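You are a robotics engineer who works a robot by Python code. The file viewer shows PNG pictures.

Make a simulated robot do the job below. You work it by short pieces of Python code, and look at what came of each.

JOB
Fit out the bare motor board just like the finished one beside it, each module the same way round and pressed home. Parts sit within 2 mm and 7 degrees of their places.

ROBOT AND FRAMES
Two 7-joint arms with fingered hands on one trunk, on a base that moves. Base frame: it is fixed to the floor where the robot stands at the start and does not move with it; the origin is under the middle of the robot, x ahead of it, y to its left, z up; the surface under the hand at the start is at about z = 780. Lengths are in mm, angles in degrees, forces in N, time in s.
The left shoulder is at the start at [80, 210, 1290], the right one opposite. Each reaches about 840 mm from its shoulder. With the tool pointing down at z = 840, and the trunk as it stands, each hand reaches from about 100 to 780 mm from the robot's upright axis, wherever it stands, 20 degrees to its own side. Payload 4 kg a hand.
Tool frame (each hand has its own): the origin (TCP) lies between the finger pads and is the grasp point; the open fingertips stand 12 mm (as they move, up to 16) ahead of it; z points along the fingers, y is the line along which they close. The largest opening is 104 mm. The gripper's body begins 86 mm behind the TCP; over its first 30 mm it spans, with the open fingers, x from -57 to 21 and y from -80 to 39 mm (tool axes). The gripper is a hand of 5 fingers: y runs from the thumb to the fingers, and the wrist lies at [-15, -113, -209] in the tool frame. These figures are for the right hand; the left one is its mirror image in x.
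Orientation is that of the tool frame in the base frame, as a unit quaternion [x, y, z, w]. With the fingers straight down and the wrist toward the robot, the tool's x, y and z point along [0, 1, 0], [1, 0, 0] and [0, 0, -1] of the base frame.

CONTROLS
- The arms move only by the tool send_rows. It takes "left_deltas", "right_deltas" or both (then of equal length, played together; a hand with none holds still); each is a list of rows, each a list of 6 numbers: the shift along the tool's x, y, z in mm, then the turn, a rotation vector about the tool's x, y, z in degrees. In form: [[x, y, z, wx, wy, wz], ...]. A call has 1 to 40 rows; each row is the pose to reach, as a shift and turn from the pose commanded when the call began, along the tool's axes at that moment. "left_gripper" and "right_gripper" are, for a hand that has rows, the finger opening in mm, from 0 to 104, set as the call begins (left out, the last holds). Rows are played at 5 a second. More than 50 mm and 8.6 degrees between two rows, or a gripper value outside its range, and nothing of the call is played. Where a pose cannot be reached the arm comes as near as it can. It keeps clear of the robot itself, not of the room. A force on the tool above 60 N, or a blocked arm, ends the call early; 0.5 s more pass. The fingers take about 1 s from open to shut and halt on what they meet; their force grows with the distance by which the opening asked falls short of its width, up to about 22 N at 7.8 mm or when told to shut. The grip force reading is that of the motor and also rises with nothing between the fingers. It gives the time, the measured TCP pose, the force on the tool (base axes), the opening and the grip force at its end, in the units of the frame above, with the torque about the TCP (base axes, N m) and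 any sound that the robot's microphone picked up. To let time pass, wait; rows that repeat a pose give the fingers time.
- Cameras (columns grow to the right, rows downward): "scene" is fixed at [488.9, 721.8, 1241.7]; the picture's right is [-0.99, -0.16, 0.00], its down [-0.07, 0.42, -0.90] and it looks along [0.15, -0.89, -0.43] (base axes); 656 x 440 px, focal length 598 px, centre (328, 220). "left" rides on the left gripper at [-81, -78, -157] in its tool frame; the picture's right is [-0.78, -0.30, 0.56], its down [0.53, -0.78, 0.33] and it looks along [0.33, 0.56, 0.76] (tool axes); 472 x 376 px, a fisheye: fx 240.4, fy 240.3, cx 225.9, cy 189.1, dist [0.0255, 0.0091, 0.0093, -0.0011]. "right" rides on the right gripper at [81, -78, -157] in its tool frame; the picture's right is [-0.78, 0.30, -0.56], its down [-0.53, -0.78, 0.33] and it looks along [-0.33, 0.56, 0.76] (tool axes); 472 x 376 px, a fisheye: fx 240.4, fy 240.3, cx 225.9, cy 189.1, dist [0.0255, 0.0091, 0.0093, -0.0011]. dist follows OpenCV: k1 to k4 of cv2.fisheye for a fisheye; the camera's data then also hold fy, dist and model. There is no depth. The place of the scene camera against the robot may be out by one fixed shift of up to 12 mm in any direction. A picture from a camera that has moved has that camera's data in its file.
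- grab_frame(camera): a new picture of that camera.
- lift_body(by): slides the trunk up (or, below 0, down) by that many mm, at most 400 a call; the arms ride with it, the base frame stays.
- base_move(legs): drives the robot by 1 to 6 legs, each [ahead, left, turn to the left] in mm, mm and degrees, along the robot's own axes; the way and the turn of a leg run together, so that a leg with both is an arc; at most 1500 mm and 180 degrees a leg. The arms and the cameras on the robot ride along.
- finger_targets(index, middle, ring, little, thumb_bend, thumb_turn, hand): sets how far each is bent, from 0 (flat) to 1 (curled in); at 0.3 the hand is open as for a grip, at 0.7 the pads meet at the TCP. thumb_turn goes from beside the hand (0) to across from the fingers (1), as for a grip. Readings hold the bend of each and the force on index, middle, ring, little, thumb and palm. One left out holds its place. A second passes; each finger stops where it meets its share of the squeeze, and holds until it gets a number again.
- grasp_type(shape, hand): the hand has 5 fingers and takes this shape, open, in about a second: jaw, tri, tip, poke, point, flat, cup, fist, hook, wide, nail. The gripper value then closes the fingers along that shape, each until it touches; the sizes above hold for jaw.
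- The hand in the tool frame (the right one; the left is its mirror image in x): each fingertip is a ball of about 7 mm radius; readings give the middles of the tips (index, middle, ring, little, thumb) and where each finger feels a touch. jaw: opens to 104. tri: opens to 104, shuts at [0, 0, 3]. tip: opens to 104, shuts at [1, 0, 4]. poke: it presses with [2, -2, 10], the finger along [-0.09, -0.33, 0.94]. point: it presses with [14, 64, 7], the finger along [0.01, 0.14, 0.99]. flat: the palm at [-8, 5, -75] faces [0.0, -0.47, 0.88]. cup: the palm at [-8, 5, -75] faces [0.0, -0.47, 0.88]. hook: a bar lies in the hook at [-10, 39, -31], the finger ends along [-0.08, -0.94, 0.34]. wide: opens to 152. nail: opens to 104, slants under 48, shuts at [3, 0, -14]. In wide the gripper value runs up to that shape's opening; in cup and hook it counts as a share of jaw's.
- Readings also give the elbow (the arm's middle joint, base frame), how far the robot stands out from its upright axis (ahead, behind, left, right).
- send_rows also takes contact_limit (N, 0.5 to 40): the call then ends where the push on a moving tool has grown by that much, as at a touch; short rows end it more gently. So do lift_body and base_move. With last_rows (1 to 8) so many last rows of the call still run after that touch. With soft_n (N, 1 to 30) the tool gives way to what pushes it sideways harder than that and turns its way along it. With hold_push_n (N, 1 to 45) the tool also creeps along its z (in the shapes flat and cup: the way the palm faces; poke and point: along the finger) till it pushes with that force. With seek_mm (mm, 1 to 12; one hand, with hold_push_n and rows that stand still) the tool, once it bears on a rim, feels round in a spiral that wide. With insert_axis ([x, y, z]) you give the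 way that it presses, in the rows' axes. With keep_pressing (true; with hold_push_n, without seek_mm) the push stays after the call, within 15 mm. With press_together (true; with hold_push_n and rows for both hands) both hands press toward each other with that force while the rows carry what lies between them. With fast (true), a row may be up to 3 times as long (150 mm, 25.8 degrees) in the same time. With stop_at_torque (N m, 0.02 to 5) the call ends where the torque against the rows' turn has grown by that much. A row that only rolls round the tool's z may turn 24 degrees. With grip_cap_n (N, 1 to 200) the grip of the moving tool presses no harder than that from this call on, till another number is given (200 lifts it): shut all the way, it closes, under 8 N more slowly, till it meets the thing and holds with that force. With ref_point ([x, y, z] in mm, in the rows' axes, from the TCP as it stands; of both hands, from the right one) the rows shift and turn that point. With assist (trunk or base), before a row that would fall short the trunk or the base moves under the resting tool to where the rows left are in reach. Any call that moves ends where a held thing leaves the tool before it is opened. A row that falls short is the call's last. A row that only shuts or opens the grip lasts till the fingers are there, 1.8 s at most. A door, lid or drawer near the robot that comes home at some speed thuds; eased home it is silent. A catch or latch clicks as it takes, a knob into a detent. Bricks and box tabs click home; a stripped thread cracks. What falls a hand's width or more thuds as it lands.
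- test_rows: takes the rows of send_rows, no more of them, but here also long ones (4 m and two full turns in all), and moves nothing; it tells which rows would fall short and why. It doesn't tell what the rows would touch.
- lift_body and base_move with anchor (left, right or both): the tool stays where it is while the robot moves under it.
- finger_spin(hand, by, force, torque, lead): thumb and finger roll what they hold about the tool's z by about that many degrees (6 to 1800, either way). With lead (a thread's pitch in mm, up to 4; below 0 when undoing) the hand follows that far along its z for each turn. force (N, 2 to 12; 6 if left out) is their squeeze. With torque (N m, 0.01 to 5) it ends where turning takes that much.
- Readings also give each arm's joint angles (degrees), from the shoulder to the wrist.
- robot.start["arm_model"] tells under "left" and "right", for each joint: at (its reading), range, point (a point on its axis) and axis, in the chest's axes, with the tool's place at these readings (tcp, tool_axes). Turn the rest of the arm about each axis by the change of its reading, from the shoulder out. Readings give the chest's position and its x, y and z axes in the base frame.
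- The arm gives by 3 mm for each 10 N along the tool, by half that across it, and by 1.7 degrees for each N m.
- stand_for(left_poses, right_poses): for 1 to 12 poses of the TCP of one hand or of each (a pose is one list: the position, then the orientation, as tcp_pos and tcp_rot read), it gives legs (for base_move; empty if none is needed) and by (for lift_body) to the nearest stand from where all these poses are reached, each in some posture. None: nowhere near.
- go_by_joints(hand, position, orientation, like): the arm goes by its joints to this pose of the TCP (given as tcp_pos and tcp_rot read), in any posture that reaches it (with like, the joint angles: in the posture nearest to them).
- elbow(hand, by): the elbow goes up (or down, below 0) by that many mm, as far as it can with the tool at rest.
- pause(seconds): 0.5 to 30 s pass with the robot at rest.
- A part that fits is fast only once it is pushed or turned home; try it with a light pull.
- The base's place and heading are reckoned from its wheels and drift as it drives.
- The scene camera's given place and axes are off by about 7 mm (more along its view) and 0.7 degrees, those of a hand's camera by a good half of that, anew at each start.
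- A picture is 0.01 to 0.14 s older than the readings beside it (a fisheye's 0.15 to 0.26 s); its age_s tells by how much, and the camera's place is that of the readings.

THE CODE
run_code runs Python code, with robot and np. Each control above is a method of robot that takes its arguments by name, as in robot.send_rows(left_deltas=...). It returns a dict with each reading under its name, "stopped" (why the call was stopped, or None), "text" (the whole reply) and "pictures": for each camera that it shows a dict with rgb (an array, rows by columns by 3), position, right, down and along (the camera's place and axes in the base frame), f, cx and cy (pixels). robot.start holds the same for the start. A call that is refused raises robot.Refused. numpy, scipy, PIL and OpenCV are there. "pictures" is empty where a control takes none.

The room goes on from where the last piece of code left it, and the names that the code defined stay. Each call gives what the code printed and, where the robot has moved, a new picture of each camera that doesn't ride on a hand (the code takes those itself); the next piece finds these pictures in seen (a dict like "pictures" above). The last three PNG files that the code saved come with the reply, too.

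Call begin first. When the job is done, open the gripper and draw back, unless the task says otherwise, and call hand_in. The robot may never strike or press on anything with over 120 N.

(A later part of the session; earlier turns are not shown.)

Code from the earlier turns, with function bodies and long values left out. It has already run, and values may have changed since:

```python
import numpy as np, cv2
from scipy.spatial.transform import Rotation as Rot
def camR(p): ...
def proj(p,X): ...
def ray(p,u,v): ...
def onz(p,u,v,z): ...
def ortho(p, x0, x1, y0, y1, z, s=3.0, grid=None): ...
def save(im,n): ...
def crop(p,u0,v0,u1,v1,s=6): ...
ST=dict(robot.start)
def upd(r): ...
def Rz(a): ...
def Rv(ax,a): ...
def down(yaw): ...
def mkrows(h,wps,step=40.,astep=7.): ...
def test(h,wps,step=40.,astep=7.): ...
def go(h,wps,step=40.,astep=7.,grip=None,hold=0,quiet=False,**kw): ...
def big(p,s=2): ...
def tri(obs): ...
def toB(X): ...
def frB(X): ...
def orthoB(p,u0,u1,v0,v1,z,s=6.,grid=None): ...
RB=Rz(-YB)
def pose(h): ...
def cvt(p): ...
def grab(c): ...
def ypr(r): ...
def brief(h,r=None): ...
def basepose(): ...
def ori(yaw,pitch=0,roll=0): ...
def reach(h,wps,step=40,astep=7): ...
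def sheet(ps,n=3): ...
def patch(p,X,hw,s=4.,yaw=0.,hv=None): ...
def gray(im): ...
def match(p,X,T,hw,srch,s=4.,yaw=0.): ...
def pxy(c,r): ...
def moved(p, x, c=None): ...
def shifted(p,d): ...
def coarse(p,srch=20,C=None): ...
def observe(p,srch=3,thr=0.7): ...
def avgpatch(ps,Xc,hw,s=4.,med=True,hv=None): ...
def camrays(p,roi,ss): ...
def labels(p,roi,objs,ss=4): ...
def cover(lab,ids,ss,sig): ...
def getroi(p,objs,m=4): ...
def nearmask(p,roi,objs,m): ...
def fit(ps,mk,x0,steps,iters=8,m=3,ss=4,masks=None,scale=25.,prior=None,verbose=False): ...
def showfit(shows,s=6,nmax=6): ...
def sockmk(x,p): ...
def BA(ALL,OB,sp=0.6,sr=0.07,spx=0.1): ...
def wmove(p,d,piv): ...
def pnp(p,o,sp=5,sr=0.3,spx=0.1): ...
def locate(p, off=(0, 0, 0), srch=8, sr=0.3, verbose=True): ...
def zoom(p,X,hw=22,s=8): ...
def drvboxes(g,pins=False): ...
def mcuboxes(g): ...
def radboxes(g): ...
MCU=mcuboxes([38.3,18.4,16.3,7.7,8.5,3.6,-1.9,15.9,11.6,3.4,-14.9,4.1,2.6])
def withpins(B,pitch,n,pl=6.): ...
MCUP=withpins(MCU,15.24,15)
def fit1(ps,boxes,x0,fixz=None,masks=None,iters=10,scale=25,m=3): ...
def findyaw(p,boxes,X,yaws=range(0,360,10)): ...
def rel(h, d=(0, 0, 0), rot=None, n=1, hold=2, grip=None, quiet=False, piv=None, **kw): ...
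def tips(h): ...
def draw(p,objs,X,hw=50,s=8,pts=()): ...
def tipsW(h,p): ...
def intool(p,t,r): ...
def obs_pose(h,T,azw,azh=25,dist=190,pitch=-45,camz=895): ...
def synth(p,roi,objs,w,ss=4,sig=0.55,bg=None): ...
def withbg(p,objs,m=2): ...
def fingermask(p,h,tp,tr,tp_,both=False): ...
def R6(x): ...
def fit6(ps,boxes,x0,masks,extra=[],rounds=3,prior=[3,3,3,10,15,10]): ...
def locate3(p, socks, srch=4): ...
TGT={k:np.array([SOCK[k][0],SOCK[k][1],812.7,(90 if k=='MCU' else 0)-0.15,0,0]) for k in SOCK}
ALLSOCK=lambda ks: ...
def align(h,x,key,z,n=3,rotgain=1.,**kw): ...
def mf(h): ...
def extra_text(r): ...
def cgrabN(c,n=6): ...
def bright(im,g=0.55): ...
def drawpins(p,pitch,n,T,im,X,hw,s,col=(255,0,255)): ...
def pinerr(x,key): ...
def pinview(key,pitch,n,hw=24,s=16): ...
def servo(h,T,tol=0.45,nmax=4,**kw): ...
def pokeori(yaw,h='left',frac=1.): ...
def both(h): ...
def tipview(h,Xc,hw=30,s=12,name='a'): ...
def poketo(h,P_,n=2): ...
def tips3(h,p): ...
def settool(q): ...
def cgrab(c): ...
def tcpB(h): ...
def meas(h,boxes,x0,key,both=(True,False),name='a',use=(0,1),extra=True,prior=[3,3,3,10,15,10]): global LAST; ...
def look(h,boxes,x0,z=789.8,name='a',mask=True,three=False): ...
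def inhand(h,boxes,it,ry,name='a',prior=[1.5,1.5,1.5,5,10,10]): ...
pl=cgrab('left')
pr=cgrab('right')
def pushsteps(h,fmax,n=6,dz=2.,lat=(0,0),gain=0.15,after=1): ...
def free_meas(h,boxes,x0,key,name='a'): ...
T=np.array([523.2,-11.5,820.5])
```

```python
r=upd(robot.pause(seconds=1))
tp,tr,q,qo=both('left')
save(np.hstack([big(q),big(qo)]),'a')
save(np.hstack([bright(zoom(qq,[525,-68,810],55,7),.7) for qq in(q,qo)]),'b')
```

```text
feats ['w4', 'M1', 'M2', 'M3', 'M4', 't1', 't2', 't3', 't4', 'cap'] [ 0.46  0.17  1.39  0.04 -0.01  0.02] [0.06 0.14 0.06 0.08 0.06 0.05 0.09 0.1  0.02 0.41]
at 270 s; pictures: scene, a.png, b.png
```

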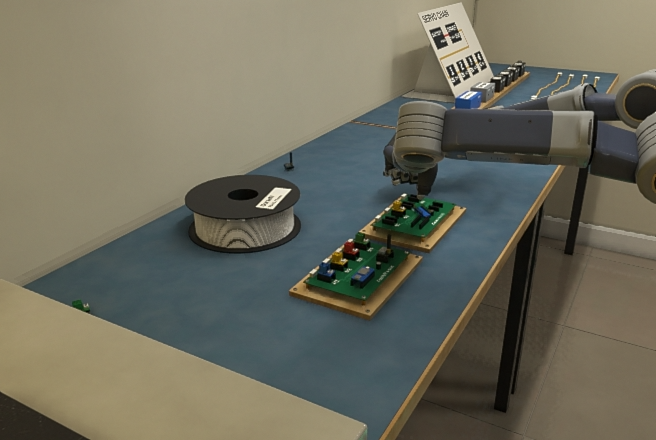

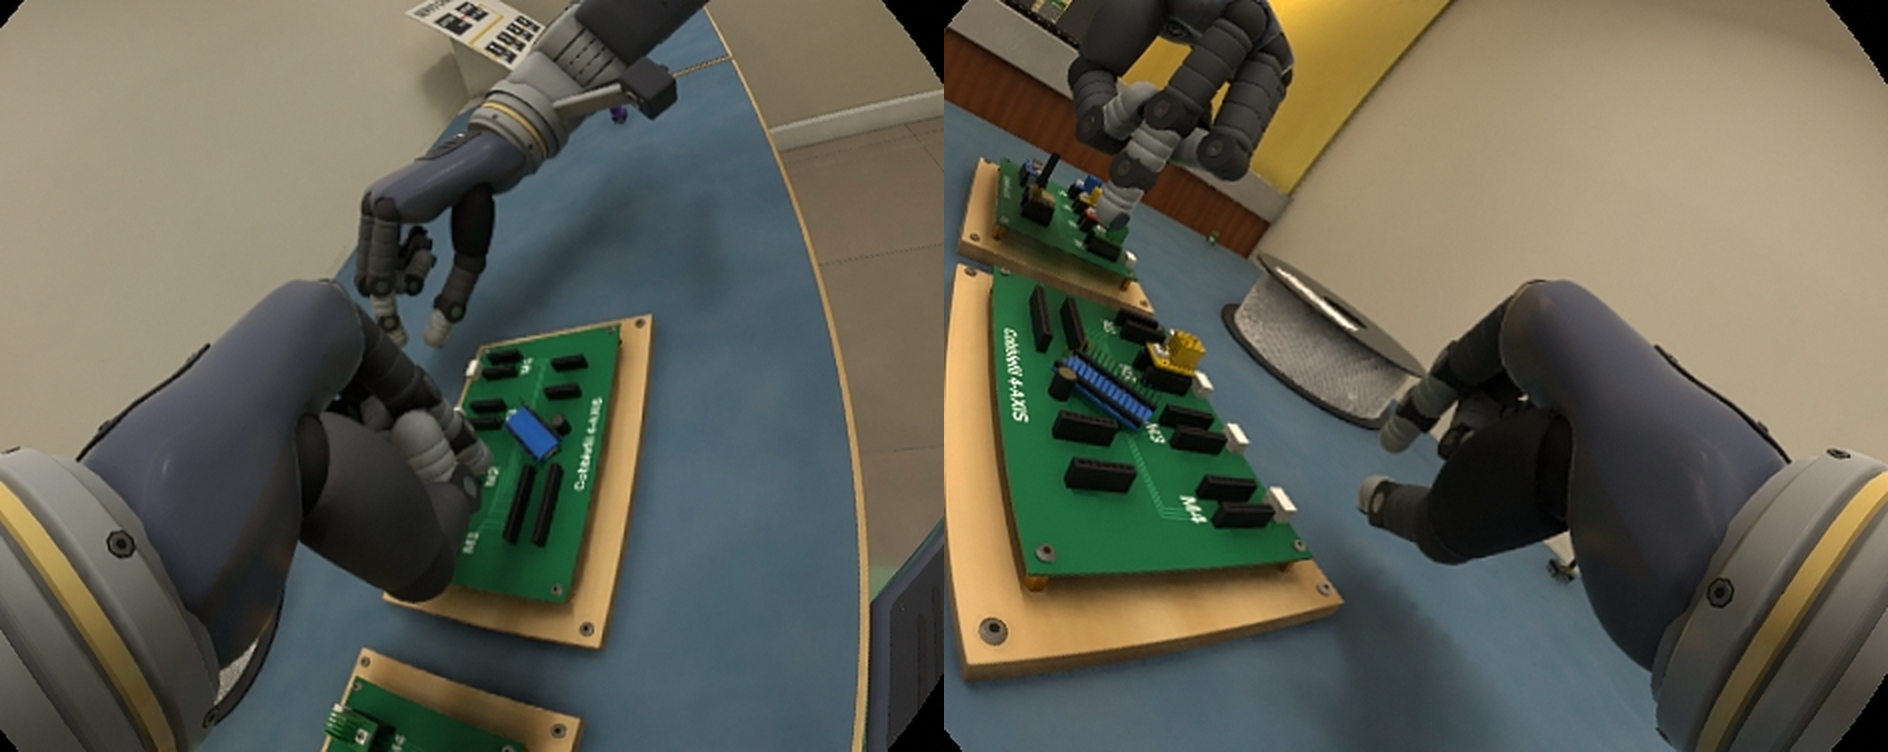

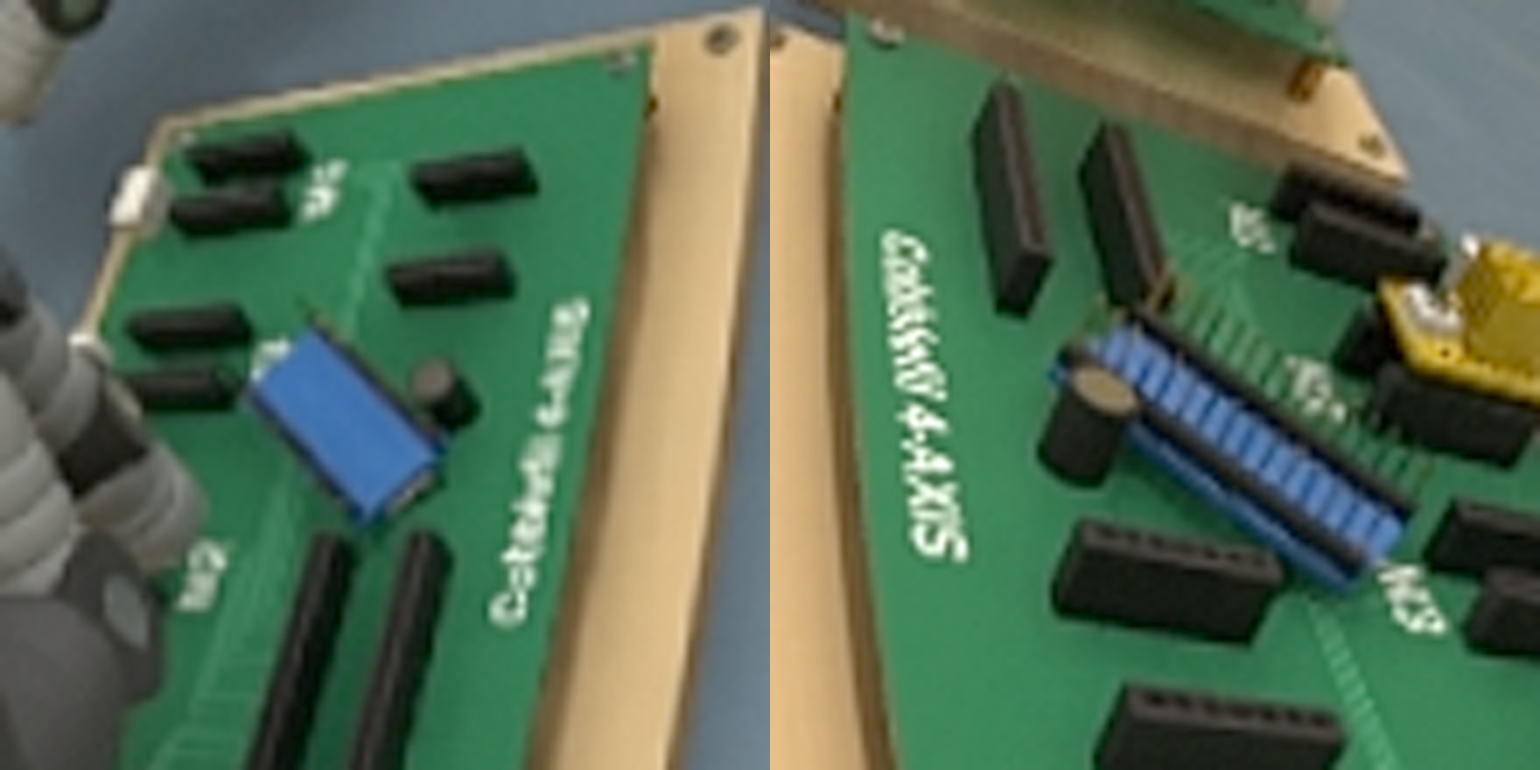

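```python
go('left',[([540,0,900],ori(-40))])
r=upd(robot.grasp_type(shape='tip',hand='left'))
go('left',[([605,10,870],ori(-10))],hold=4,grip=24)
tp,tr,q,qo=both('left')
save(bright(ortho(q,495,595,-135,-5,805.5,9,10),.7),'a')
best=[]
for yw in(-35,145):
    x,sd,rms,sh=fit6([q,qo],MCUP,[540,-68,803.9,yw,0,180],None,extra=[],prior=[5,5,1,10,3,3]); print(x.round(2),rms); best.append((rms,x,sh))
save(np.hstack([showfit(b[2],7) for b in best]),'b')
```

```text
left pos [538.7   0.8 900.8] ypr [-39.9   0.2   0.2] F [ 0.2 -0.  -0.3] w 0.0 gf 0.1 ff [0.1, 0.0, 0.1, 0.0, 0.0, 0.0] J [-64.  29.  66.  91.  -1. -76. -46.] stopped: None
left pos [608.    8.8 869.3] ypr [-10.3  -0.1  -0.3] F [0.1 0.3 0. ] w 23.2 gf 0.1 ff [0.0, 0.1, 0.0, 0.0, 0.0, 0.0] J [-62.  38.  69.  77. -24. -56. -17.] stopped: None
 feats ['w4', 'M1', 'M2', 'M3', 'M4', 't1', 't2', 't3', 't4', 'cap'] [0.48 0.16 1.31 0.03 0.03 0.02] [0.05 0.19 0.08 0.05 0.12 0.05 0.08 0.03 0.01 0.45]
[538.03 -68.85 803.68 -41.04   1.76 180.2 ] 9.264593652726484
[537.8  -68.67 803.73 139.06  -2.02 179.73] 9.252611906717378
Traceback (most recent call last):
  File "code73", line 10, in <module>
    save(np.hstack([showfit(b[2],7) for b in best]),'b')
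         ~~~~~~~~~^^^^^^^^^^^^^^^^^^^^^^^^^^^^^^^^^
ValueError: all the input array dimensions except for the concatenation axis must match exactly, but along dimension 0, the array at index 0 has size 798 and the array at index 1 has size 784
at 274 s; pictures: scene, a.png
```

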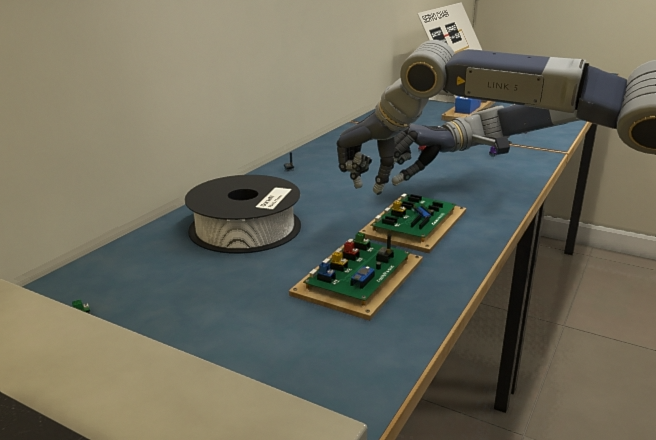

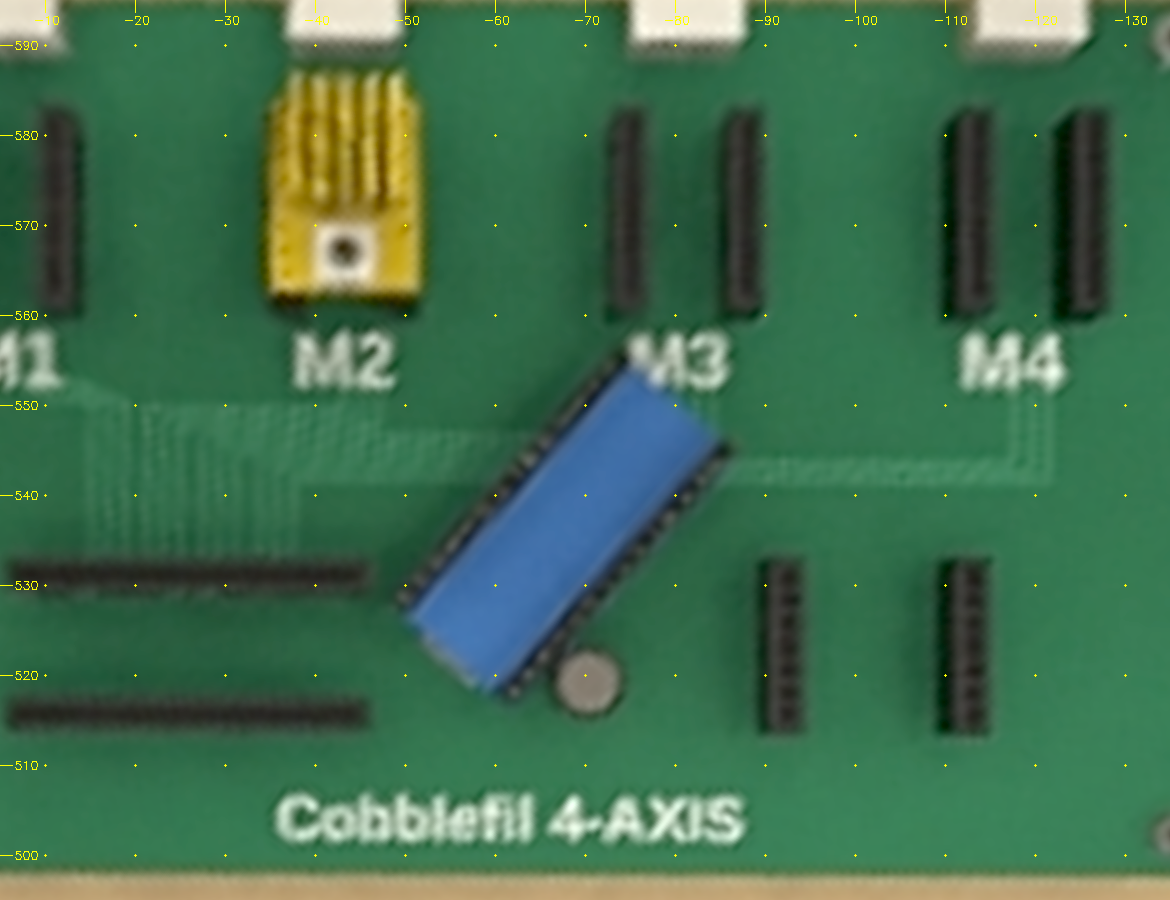

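```python
XM=best[1][1].copy()
x,sd,rms,sh=fit6([q],MCUP,[536.8,-68,803.8,138,0,180],None,prior=[2,2,.1,3,.2,.2]); print(x.round(2),rms); XM=x
print('L-132',reach('left',[([560,-30,890],ori(-70)),([537,-68,870],ori(-132)),([537,-68,814],ori(-132))])[1][:400])
print('L48',reach('left',[([560,-30,890],ori(20)),([537,-68,870],ori(48)),([537,-68,814],ori(48))])[1][:400])
def fromaxes(y,z): y=np.array(y,float); z=np.array(z,float); return Rot.from_matrix(np.array([np.cross(y,z),y,z]).T)
HL=fromaxes([1,0,0],[0,-1,0]); HR=fromaxes([1,0,0],[0,1,0])
for H in([520,-100,930],[560,-150,920],[600,-100,930]):
    print(H,reach('left',[([540,-20,930],ori(-60)),(H,HL)])[1][:300]); print(reach('right',[([600,-200,930],ori(50,-45)),(np.array(H)-[0,60,0],HR),(H,HR)])[1][:300])
```

```text
[536.52 -67.56 803.79 138.39  -0.21 180.32] 6.739341206577198
L-132 every row is in reach
left fingertips at the last pose, as now bent (base frame): [[461.0, -261.0, 810.0], [485.0, -259.0, 861.0], [495.0, -271.0, 870.0], [502.0, -282.0, 876.0], [495.0, -243.0, 811.0]]
L48 every row is in reach
left fingertips at the last pose, as now bent (base frame): [[494.0, -244.0, 810.0], [470.0, -246.0, 861.0], [460.0, -234.0, 870.0], [453.0, -223.0, 876.0], [460.0, -262.0, 811.0]]
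[520, -100, 930] every row is in reach
left fingertips at the last pose, as now bent (base frame): [[467.0, -287.0, 930.0], [463.0, -231.0, 921.0], [463.0, -222.0, 905.0], [464.0, -216.0, 893.0], [430.0, -272.0, 930.0]]
every row is in reach
right fingertips at the last pose, as now bent (base frame): [[463.0, -277.0, 931.0], [430.0, -319.0, 921.0], [424.0, -326.0, 905.0], [421.0, -332.0, 894.0], [439.0, -269.0, 930.0]]
[560, -150, 920] every row is in reach
left fingertips at the last pose, as now bent (base frame): [[487.0, -348.0, 920.0], [483.0, -292.0, 911.0], [483.0, -282.0, 895.0], [484.0, -276.0, 883.0], [450.0, -333.0, 920.0]]
every row is in reach
right fingertips at the last pose, as now bent (base frame): [[483.0, -338.0, 921.0], [450.0, -380.0, 911.0], [444.0, -387.0, 895.0], [441.0, -393.0, 884.0], [458.0, -330.0, 920.0]]
[600, -100, 930] every row is in reach
left fingertips at the last pose, as now bent (base frame): [[542.0, -315.0, 930.0], [538.0, -259.0, 921.0], [538.0, -250.0, 905.0], [539.0, -244.0, 893.0], [505.0, -300.0, 930.0]]
every row is in reach
right fingertips at the last pose, as now bent (base frame): [[538.0, -305.0, 931.0], [505.0, -347.0, 921.0], [499.0, -355.0, 905.0], [496.0, -360.0, 894.0], [514.0, -297.0, 930.0]]
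at 274 s; pictures: scene
```

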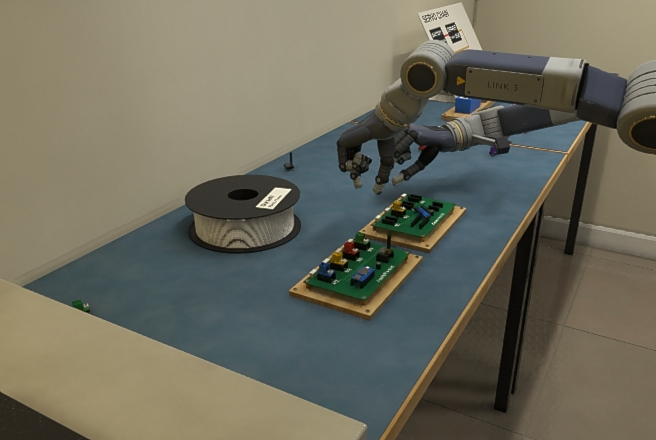

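```python
op=obs_pose('right',[537,-68],55,azh=22,dist=195); print(op[0],ypr(op[1]))
go('right',[(op[0]+[0,0,12],op[1]),op],step=20,astep=4,hold=1)
Rg=ori(XM[3]-270); g=np.array([XM[0],XM[1],814.7])+Rz(XM[3]).apply([-0.5,0,0])+Rg.apply([0.6,0.3,0])
go('left',[([560,-30,890],ori(-70)),(g+[0,0,50],Rg),(g+[0,0,20],Rg)],hold=3,grip=22)
tp=servo('left',g+[0,0,12],tol=0.5,nmax=3)
tp,tr,q,qo=both('left'); print(tips('left'),ST['left_width'])
save(np.hstack([bright(draw(qq,[],g,45,8,tipsW('left',q)),.7) for qq in(q,qo)]),'a')
```

```text
[ 608.63032351 -205.16424522  839.13856429] [ 33. -45.   0.]
right pos [ 608.7 -204.8  839.6] ypr [ 33.4 -45.1  -0.2] F [-0.7 -0.1  0.7] w 10.8 gf 0.0 ff [0.1, 0.0, 0.0, 0.0, 0.1, 0.0] J [  13.    8.    8.   62.   95.  -53. -110.] stopped: None
left pos [537.  -69.2 833.5] ypr [-131.6    0.2   -0.3] F [ 0.6 -0.2 -0.1] w 21.7 gf 0.0 ff [0.0, 0.0, 0.0, 0.0, 0.0, 0.1] J [ -28.   55.   36.   24.    2.  -94. -122.] stopped: None
  servo [ 0.03 -0.5  -8.85]
  servo [ 0.5  -0.32  0.39]
  servo [ 0.48 -0.11  0.49]
 feats ['w4', 'M3', 'M4', 't4', 'cap'] [ 0.04  0.42  0.41  0.01 -0.    0.05] [0.04 0.28 0.05 0.06 0.16]
[[  0.2  19.    3.6]
 [  0.6 -19.4   2.9]] 21.7
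at 282 s; pictures: scene, a.png
```

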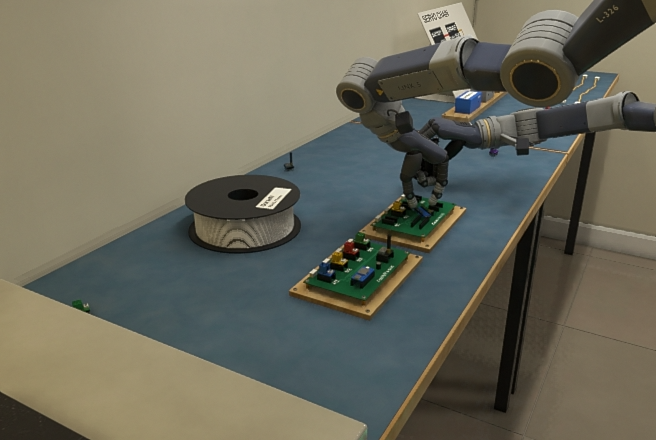

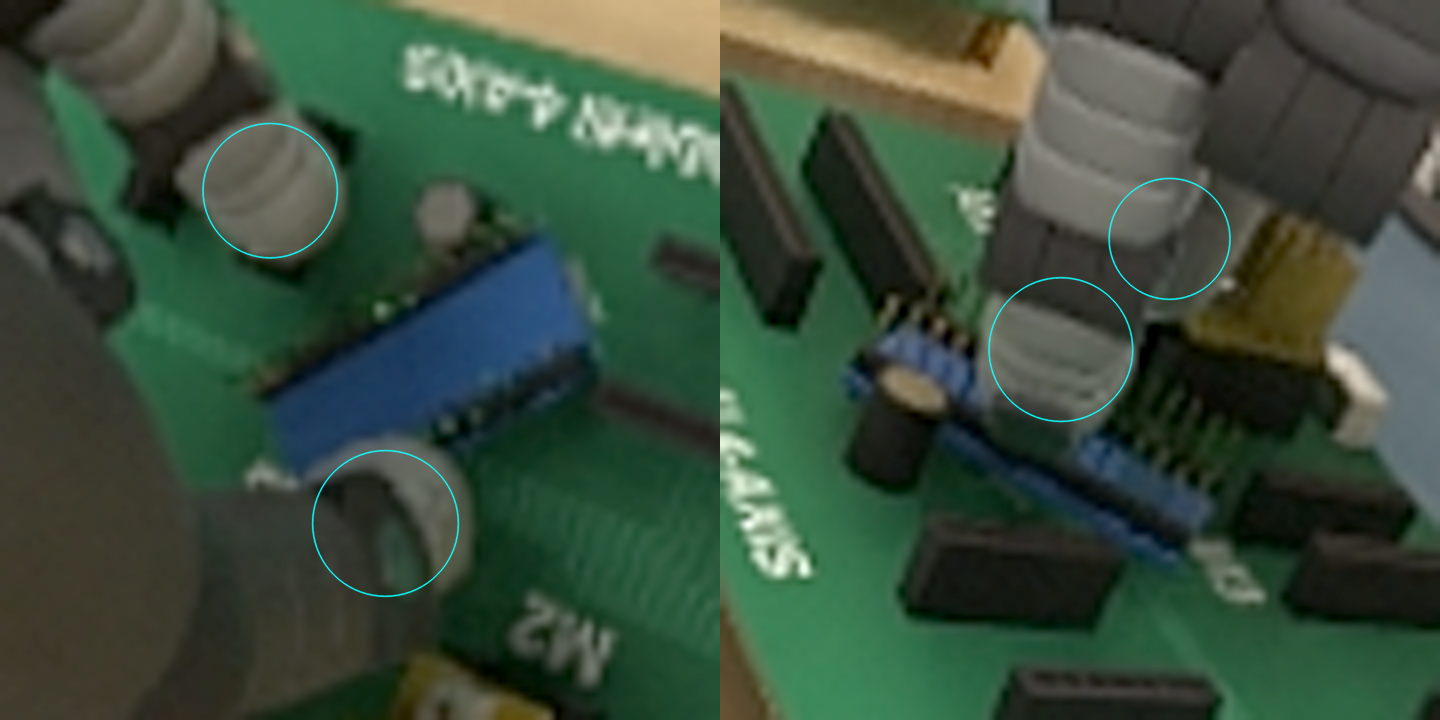

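```python
r=rel('left',[0.4,-0.1,-12],n=8,hold=2,contact_limit=2); print(ST.get('left_touch'))
tp,q,p=tcpB('left'); print(tp-g)
r=rel('left',[0,0,0],n=1,hold=8,grip=0,grip_cap_n=5); print(mf('left'),tips('left'),ST.get('left_touch'))
tp,tr,q,qo=both('left')
save(np.hstack([bright(draw(qq,[],g,40,9,tipsW('left',q)),.7) for qq in(q,qo)]),'a')
```

```text
left pos [537.9 -67.7 814. ] ypr [-131.6    0.2   -0.3] F [ 0.6  0.4 -0.7] w 23.2 gf 0.1 ff [0.1, 0.0, 0.1, 0.0, 0.0, 0.0] J [ -25.   56.   35.   17.    2.  -89. -123.] stopped: None
[[-2.8, 5.6, 5.4], None, None, None, None]
[-0.24017633  0.83553529  0.19495174]
left pos [537.9 -67.8 814.3] ypr [-131.6    0.2   -0.3] F [ 0.8 -0.2 -0.1] w 12.2 gf 5.7 ff [4.8, 0.0, 0.1, 0.0, 4.8, 0.1] J [ -25.   56.   35.   17.    2.  -89. -123.] stopped: None
[0.  0.1 0.5] [[ -1.2  14.2   3.8]
 [ -0.3 -14.2   2.7]] [[-1.5, 7.8, 5.3], None, None, None, [-0.5, -9.1, 4.2]]
 feats ['w4', 'M1', 'M3', 'M4', 't4', 'cap'] [ 0.    0.48  0.35 -0.02  0.01  0.05] [0.04 0.07 0.3  0.03 0.06 0.25]
at 287 s; pictures: scene, a.png
```

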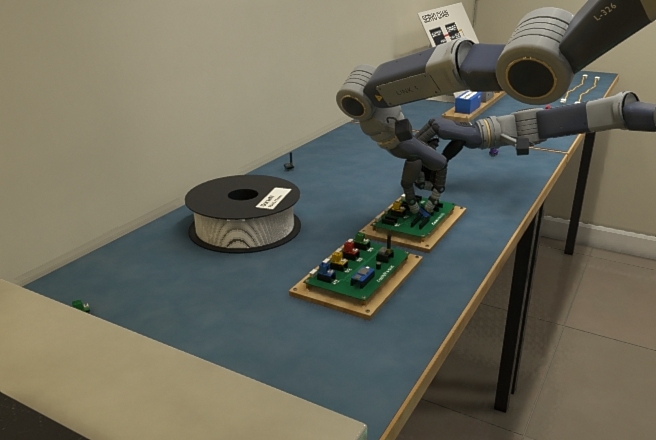

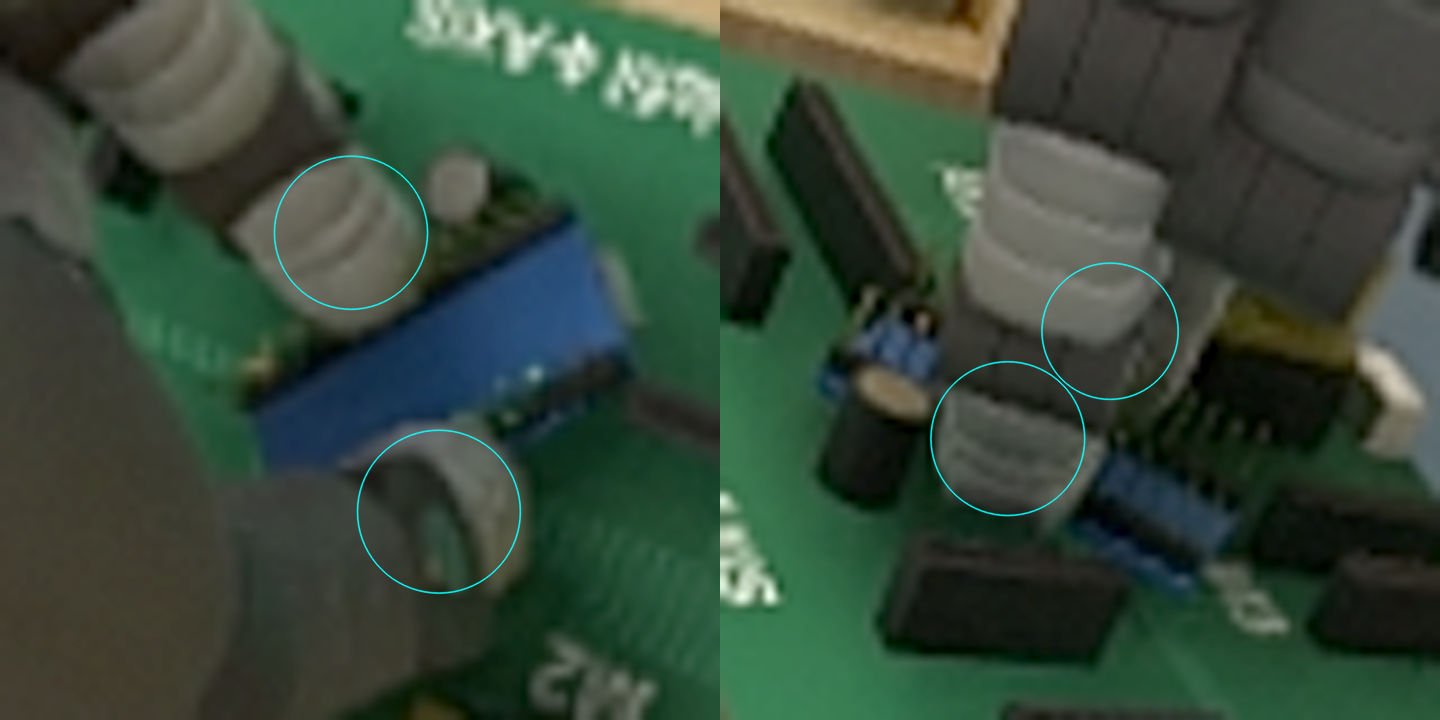

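```python
r=rel('left',[0,0,35],n=7,hold=3); print(tips('left'),ST.get('left_touch'))
x=meas('left',MCUP,XM+[0,0,35,0,0,0],'MCU',extra=False)
IH=intool(LAST['qs'][0],x[:3],R6(x))
for H in([520,-200,905],[500,-230,905],[540,-170,905]):
    print(H,reach('left',[([537,-68,905],ori(-110)),(H,HL)])[1][:200])
```

```text
left pos [536.6 -68.8 848.9] ypr [-131.4    0.2   -0.3] F [ 0.5 -0.9 -0.2] w 12.1 gf 5.2 ff [4.8, 0.0, 0.0, 0.0, 4.9, 0.0] J [ -29.   54.   35.   28.    3.  -97. -120.] stopped: None
[[ -1.2  14.2   3.8]
 [ -0.8 -13.7   4. ]] [[-0.9, 7.4, 4.6], None, None, None, [-0.4, -8.8, 3.4]]
locate n 9 corr [-0.72  0.67  1.26  0.02  0.01  0.1 ] err 0.08 0.2
 feats ['w4', 'M1', 'M2', 'M3', 'M4', 't4', 'cap'] [ 0.06  0.49  0.31 -0.05  0.01  0.01] [0.04 0.09 0.11 0.14 0.02 0.09 0.04]
module [536.46 -66.42 837.96 139.94  -0.76 179.46] err [ 13.08 -40.35  25.26  50.09  -0.76 179.46] pins [ 13.12 -40.51  39.76] rms 9.6 tcp [536.9  -67.26 849.61] in tool [-0.83 -0.3  11.65]
[520, -200, 905] every row is in reach
left fingertips at the last pose, as now bent (base frame): [[426.0, -380.0, 907.0], [433.0, -317.0, 898.0], [434.0, -310.0, 881.0], [435.0, -305.0, 869.0], [402.0, -369.0, 907.0
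[500, -230, 905] every row is in reach
left fingertips at the last pose, as now bent (base frame): [[397.0, -400.0, 907.0], [404.0, -338.0, 898.0], [404.0, -331.0, 881.0], [405.0, -326.0, 869.0], [372.0, -390.0, 907.0
[540, -170, 905] every row is in reach
left fingertips at the last pose, as now bent (base frame): [[456.0, -359.0, 907.0], [462.0, -296.0, 898.0], [463.0, -289.0, 880.0], [464.0, -284.0, 868.0], [431.0, -348.0, 907.0
at 289 s; pictures: scene, a.png
```

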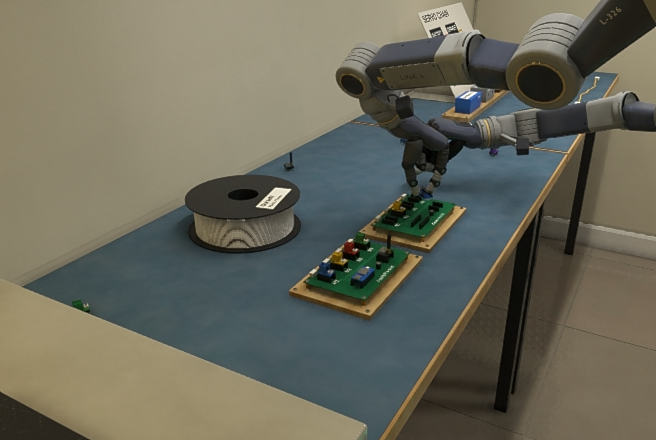

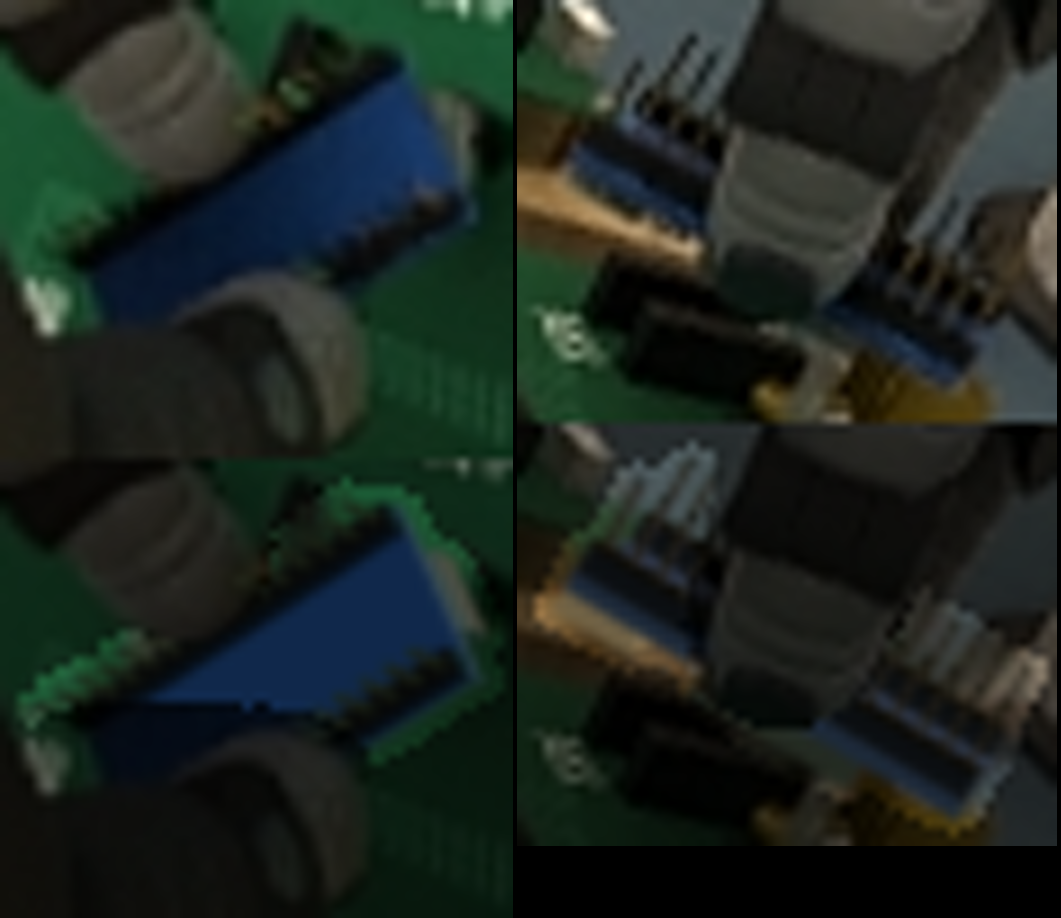

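```python
H=np.array([520,-200,905.])
wr=[([590,-260,900],ori(33,-45)),(H-[0,110,0],HR)]
print(reach('right',wr)[1][:100])
go('right',wr,grip=30,hold=1)
go('left',[([537,-68,905],ori(-110)),(H,HL)],step=15,astep=3.5,hold=3)
print(tips('left'),ST.get('left_touch'),RB.apply(ST['left_elbow']),RB.apply(ST['right_elbow']))
pl=cgrab('left'); pr=cgrab('right')
save(np.hstack([big(pl),big(pr)]),'a')
```

```text
every row is in reach
right fingertips at the last pose, as now bent (base frame): [[388.0, -474.0, 
right pos [ 519.6 -311.   905.9] ypr [-0.2 -0.  90.3] F [ 0.4  0.1 -0.1] w 28.5 gf 0.1 ff [0.0, 0.0, 0.1, 0.0, 0.0, 0.1] J [  39.   27.   17.   35.   75. -101.  -29.] stopped: None
Traceback (most recent call last):
  File "code78", line 6, in <module>
    go('left',[([537,-68,905],ori(-110)),(H,HL)],step=15,astep=3.5,hold=3)
    ~~^^^^^^^^^^^^^^^^^^^^^^^^^^^^^^^^^^^^^^^^^^^^^^^^^^^^^^^^^^^^^^^^^^^^
  File "code3", line 34, in go
    r=upd(robot.send_rows(**a,**kw))
          ~~~~~~~~~~~~~~~^^^^^^^^^^
Refused: the rows must be a list of 1 to 40 entries
at 293 s; pictures: scene
```

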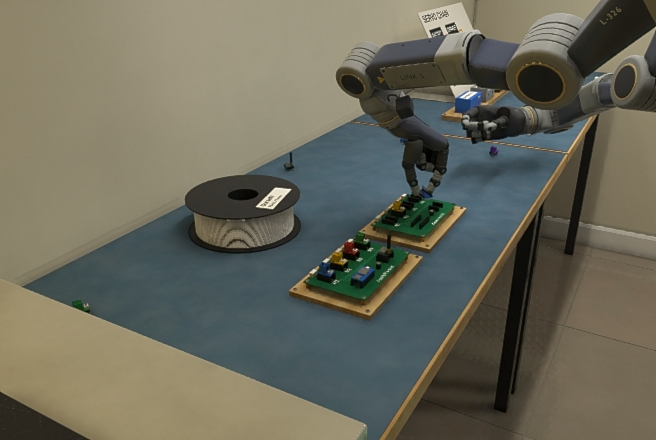

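```python
go('left',[([537,-68,905],ori(-110))],step=15,astep=3.5)
go('left',[(H,HL)],step=15,astep=4.2,hold=3)
print(tips('left'),ST.get('left_touch'),RB.apply(ST['left_elbow']),RB.apply(ST['right_elbow']))
pl=cgrab('left'); pr=cgrab('right')
save(np.hstack([big(pl),big(pr)]),'a')
```

```text
left pos [535.8 -66.3 906.6] ypr [-110.2    0.1   -0. ] F [ 0.  -0.3 -0.7] w 11.7 gf 4.5 ff [4.9, 0.0, 0.0, 0.0, 5.0, 0.1] J [ -38.   48.   44.   55.    5. -103. -102.] stopped: None
left pos [ 521.7 -202.1  904.1] ypr [  0.4   0.  -90. ] F [-0.2 -0.2  0.1] w 11.7 gf 4.7 ff [5.0, 0.0, 0.1, 0.0, 4.9, 0.0] J [-71.  46. 120.  53.  51. -69. -48.] stopped: None
[[ -1.2  14.2   3.8]
 [ -0.8 -13.7   4. ]] [[-0.8, 8.0, 4.7], None, None, None, [-0.7, -7.6, 3.4]] [ 186.56093863  -35.97799575 1090.6       ] [ 224.18226535 -307.82943638 1015.7       ]
at 302 s; pictures: scene, a.png
```

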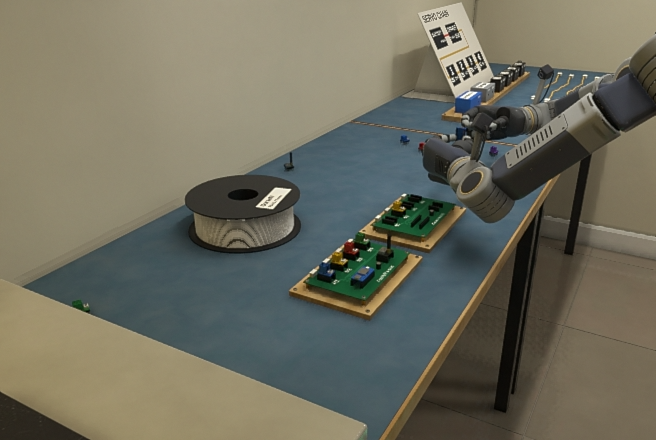

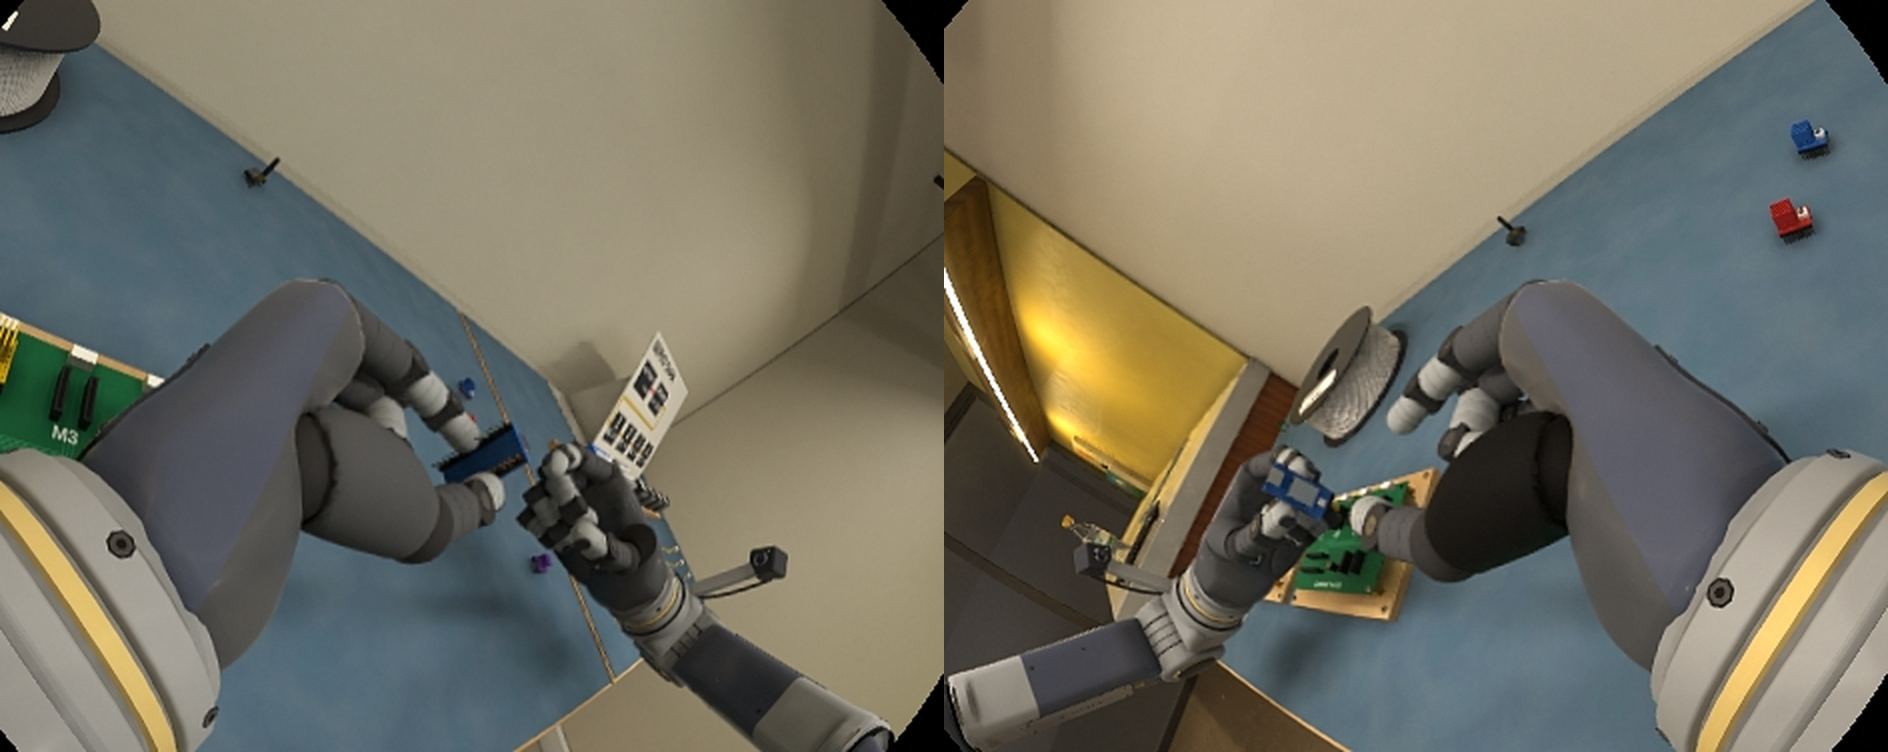

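```python
def fitloc(ps,boxes,t0,r0,masks,prior=[3,3,3,8,8,8],rounds=2):
    x=np.zeros(6); mk=lambda x,p:[(boxes,t0+x[:3],r0*Rot.from_rotvec(np.radians(x[3:])))]
    for k in range(rounds):
        qs=[withbg(p,mk(x,p),3 if k==0 else 2) for p in ps]
        x,sd,rms,sh=fit(qs,mk,x,[.35,.35,.35,2,2,2],iters=6,m=2,masks=masks,scale=35,prior=prior)
    return t0+x[:3],r0*Rot.from_rotvec(np.radians(x[3:])),x,sd,rms,sh
def handlook():
    pl=cgrab('left'); pr=cgrab('right')
    t0=pl['tp']+pl['tr'].apply(IH[0]); r0=pl['tr']*IH[1]
    ms=[fingermask(pl,'left',pl['tp'],pl['tr'],tips('left'),True)*fingermask(pl,'right',pr['tp'],pr['tr'],tips('right'),True),fingermask(pr,'right',pr['tp'],pr['tr'],tips('right'),True)]
    t,r,x,sd,rms,sh=fitloc([pl,pr],MCUP,t0,r0,ms)
    print('delta',x.round(2),rms.round(1),'right TCP in module',r.inv().apply(pr['tp']-t).round(2),'axes',np.degrees((r.inv()*pr['tr']*Rv([1,0,0],180)).as_rotvec()).round(1))
    save(showfit(sh,8),'b')
    save(np.hstack([bright(draw(q,[(MCU[:1],t,r)],t,45,8,tipsW('right',pr)),.7) for q in(pl,pr)]),'a')
    return t,r,pl,pr
pl=cgrab('left'); t0=pl['tp']+pl['tr'].apply(IH[0]); r0=pl['tr']*IH[1]
RG=r0*Rv([1,0,0],180); print(RG.as_matrix().round(2))
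go('right',[(t0+r0.apply([14.5,0,25]),RG)],step=20,hold=3)
t,r,pl,pr=handlook()
```

```text
[[ 0.02  1.    0.  ]
 [ 0.01 -0.    1.  ]
 [ 1.   -0.02 -0.01]]
right pos [ 521.4 -236.9  919.8] ypr [-0.2  1.1 89.5] F [-0.6  0.1 -0.3] w 28.5 gf 0.0 ff [0.0, 0.0, 0.1, 0.0, 0.1, 0.0] J [ 25.  15.  18.  55.  83. -92. -20.] stopped: None
delta [ 0.84 -1.72 -1.76 -2.54 -1.36  1.54] 7.5 right TCP in module [14.31 -0.6  22.65] axes [ 2.5  1.4 -1.3]
at 303 s; pictures: scene, b.png, a.png
```

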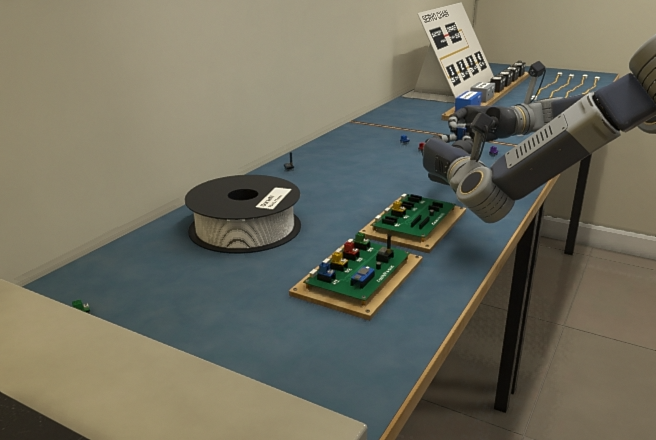

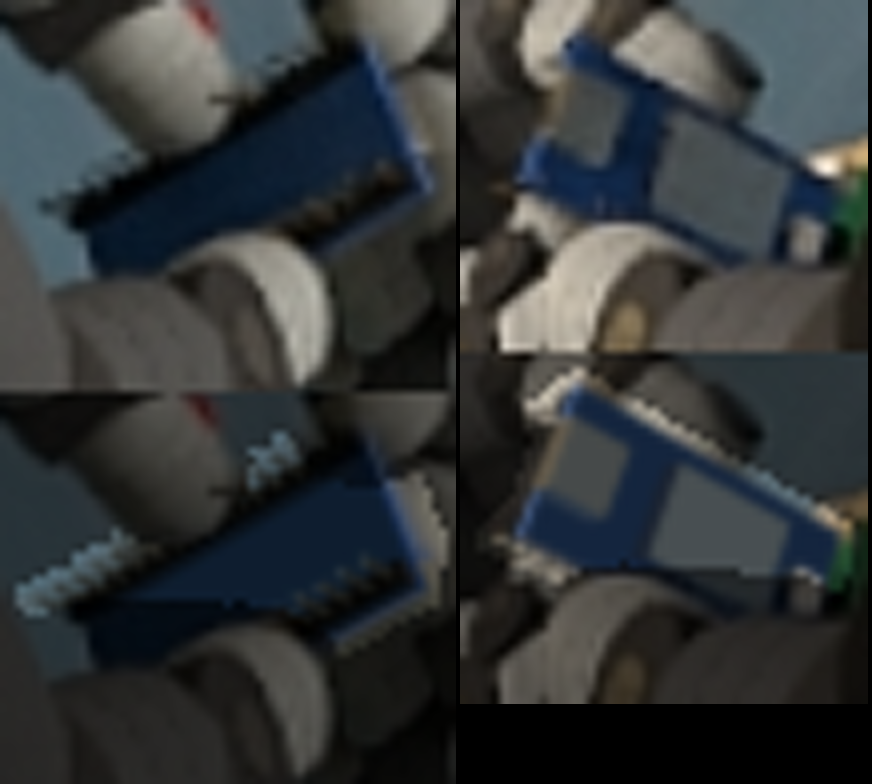

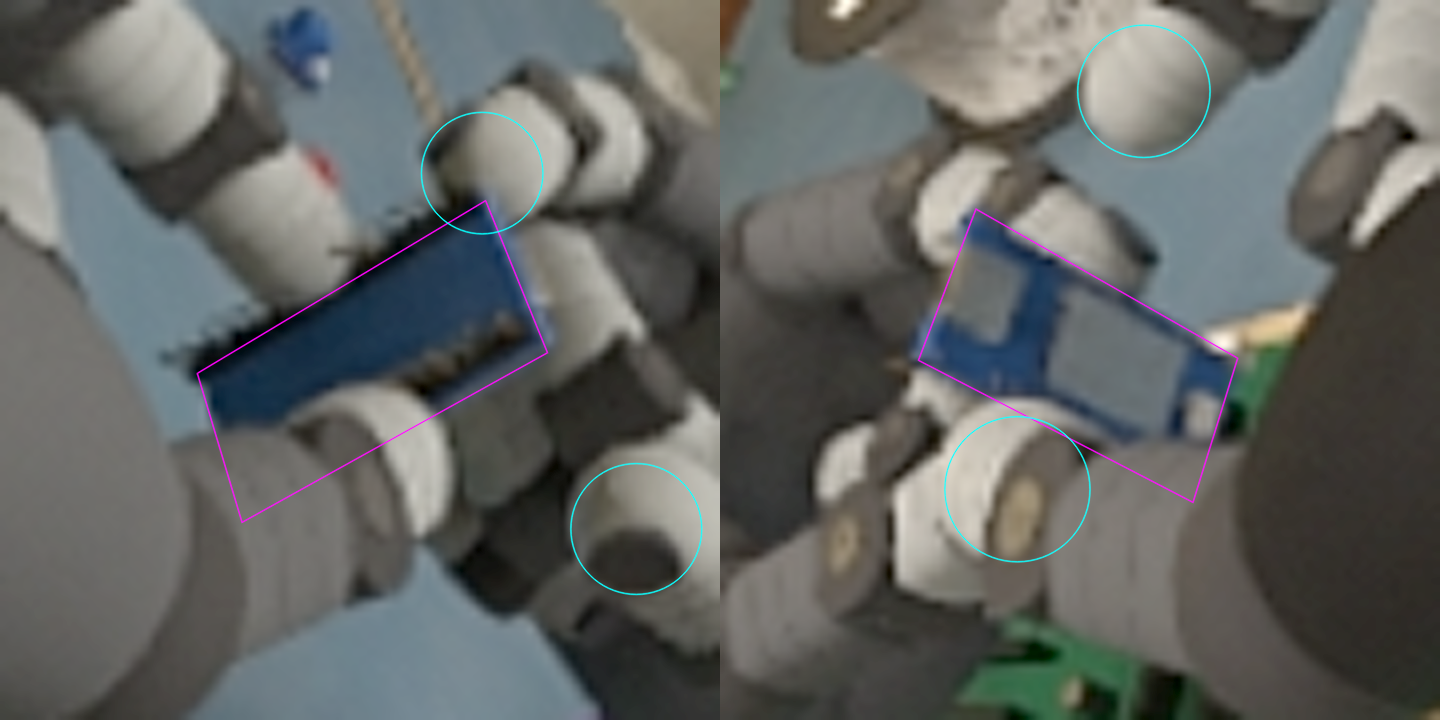

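```python
rel('right',r.apply([0,0.3,-13]),n=4,hold=2,contact_limit=2)
rel('left',[0,0,0.2],n=1,hold=1,quiet=True)
t,r,pl,pr=handlook()
# the receiver's camera alone, orientation fixed
t1,r1,x,sd,rms,sh=fitloc([pr],MCUP,t,r,[fingermask(pr,'right',pr['tp'],pr['tr'],tips('right'),True)],prior=[3,3,3,.5,.5,.5])
print('right only',r1.inv().apply(pr['tp']-t1).round(2),sd.round(2))
```

```text
right pos [ 523.9 -225.1  920.7] ypr [-0.2  1.1 89.5] F [-0.  -0.4  0.4] w 28.5 gf 0.1 ff [0.1, 0.0, 0.0, 0.0, 0.0, 0.0] J [ 23.  13.  17.  57.  84. -90. -20.] stopped: None
delta [ 0.72 -2.21 -1.34 -1.55 -2.37  1.47] 7.6 right TCP in module [13.99 -1.28  9.73] axes [ 1.4  2.4 -1.4]
right only [13.82 -1.62  8.94] [0.16 0.29 0.17 0.37 0.3  0.21]
at 305 s; pictures: scene, b.png, a.png
```

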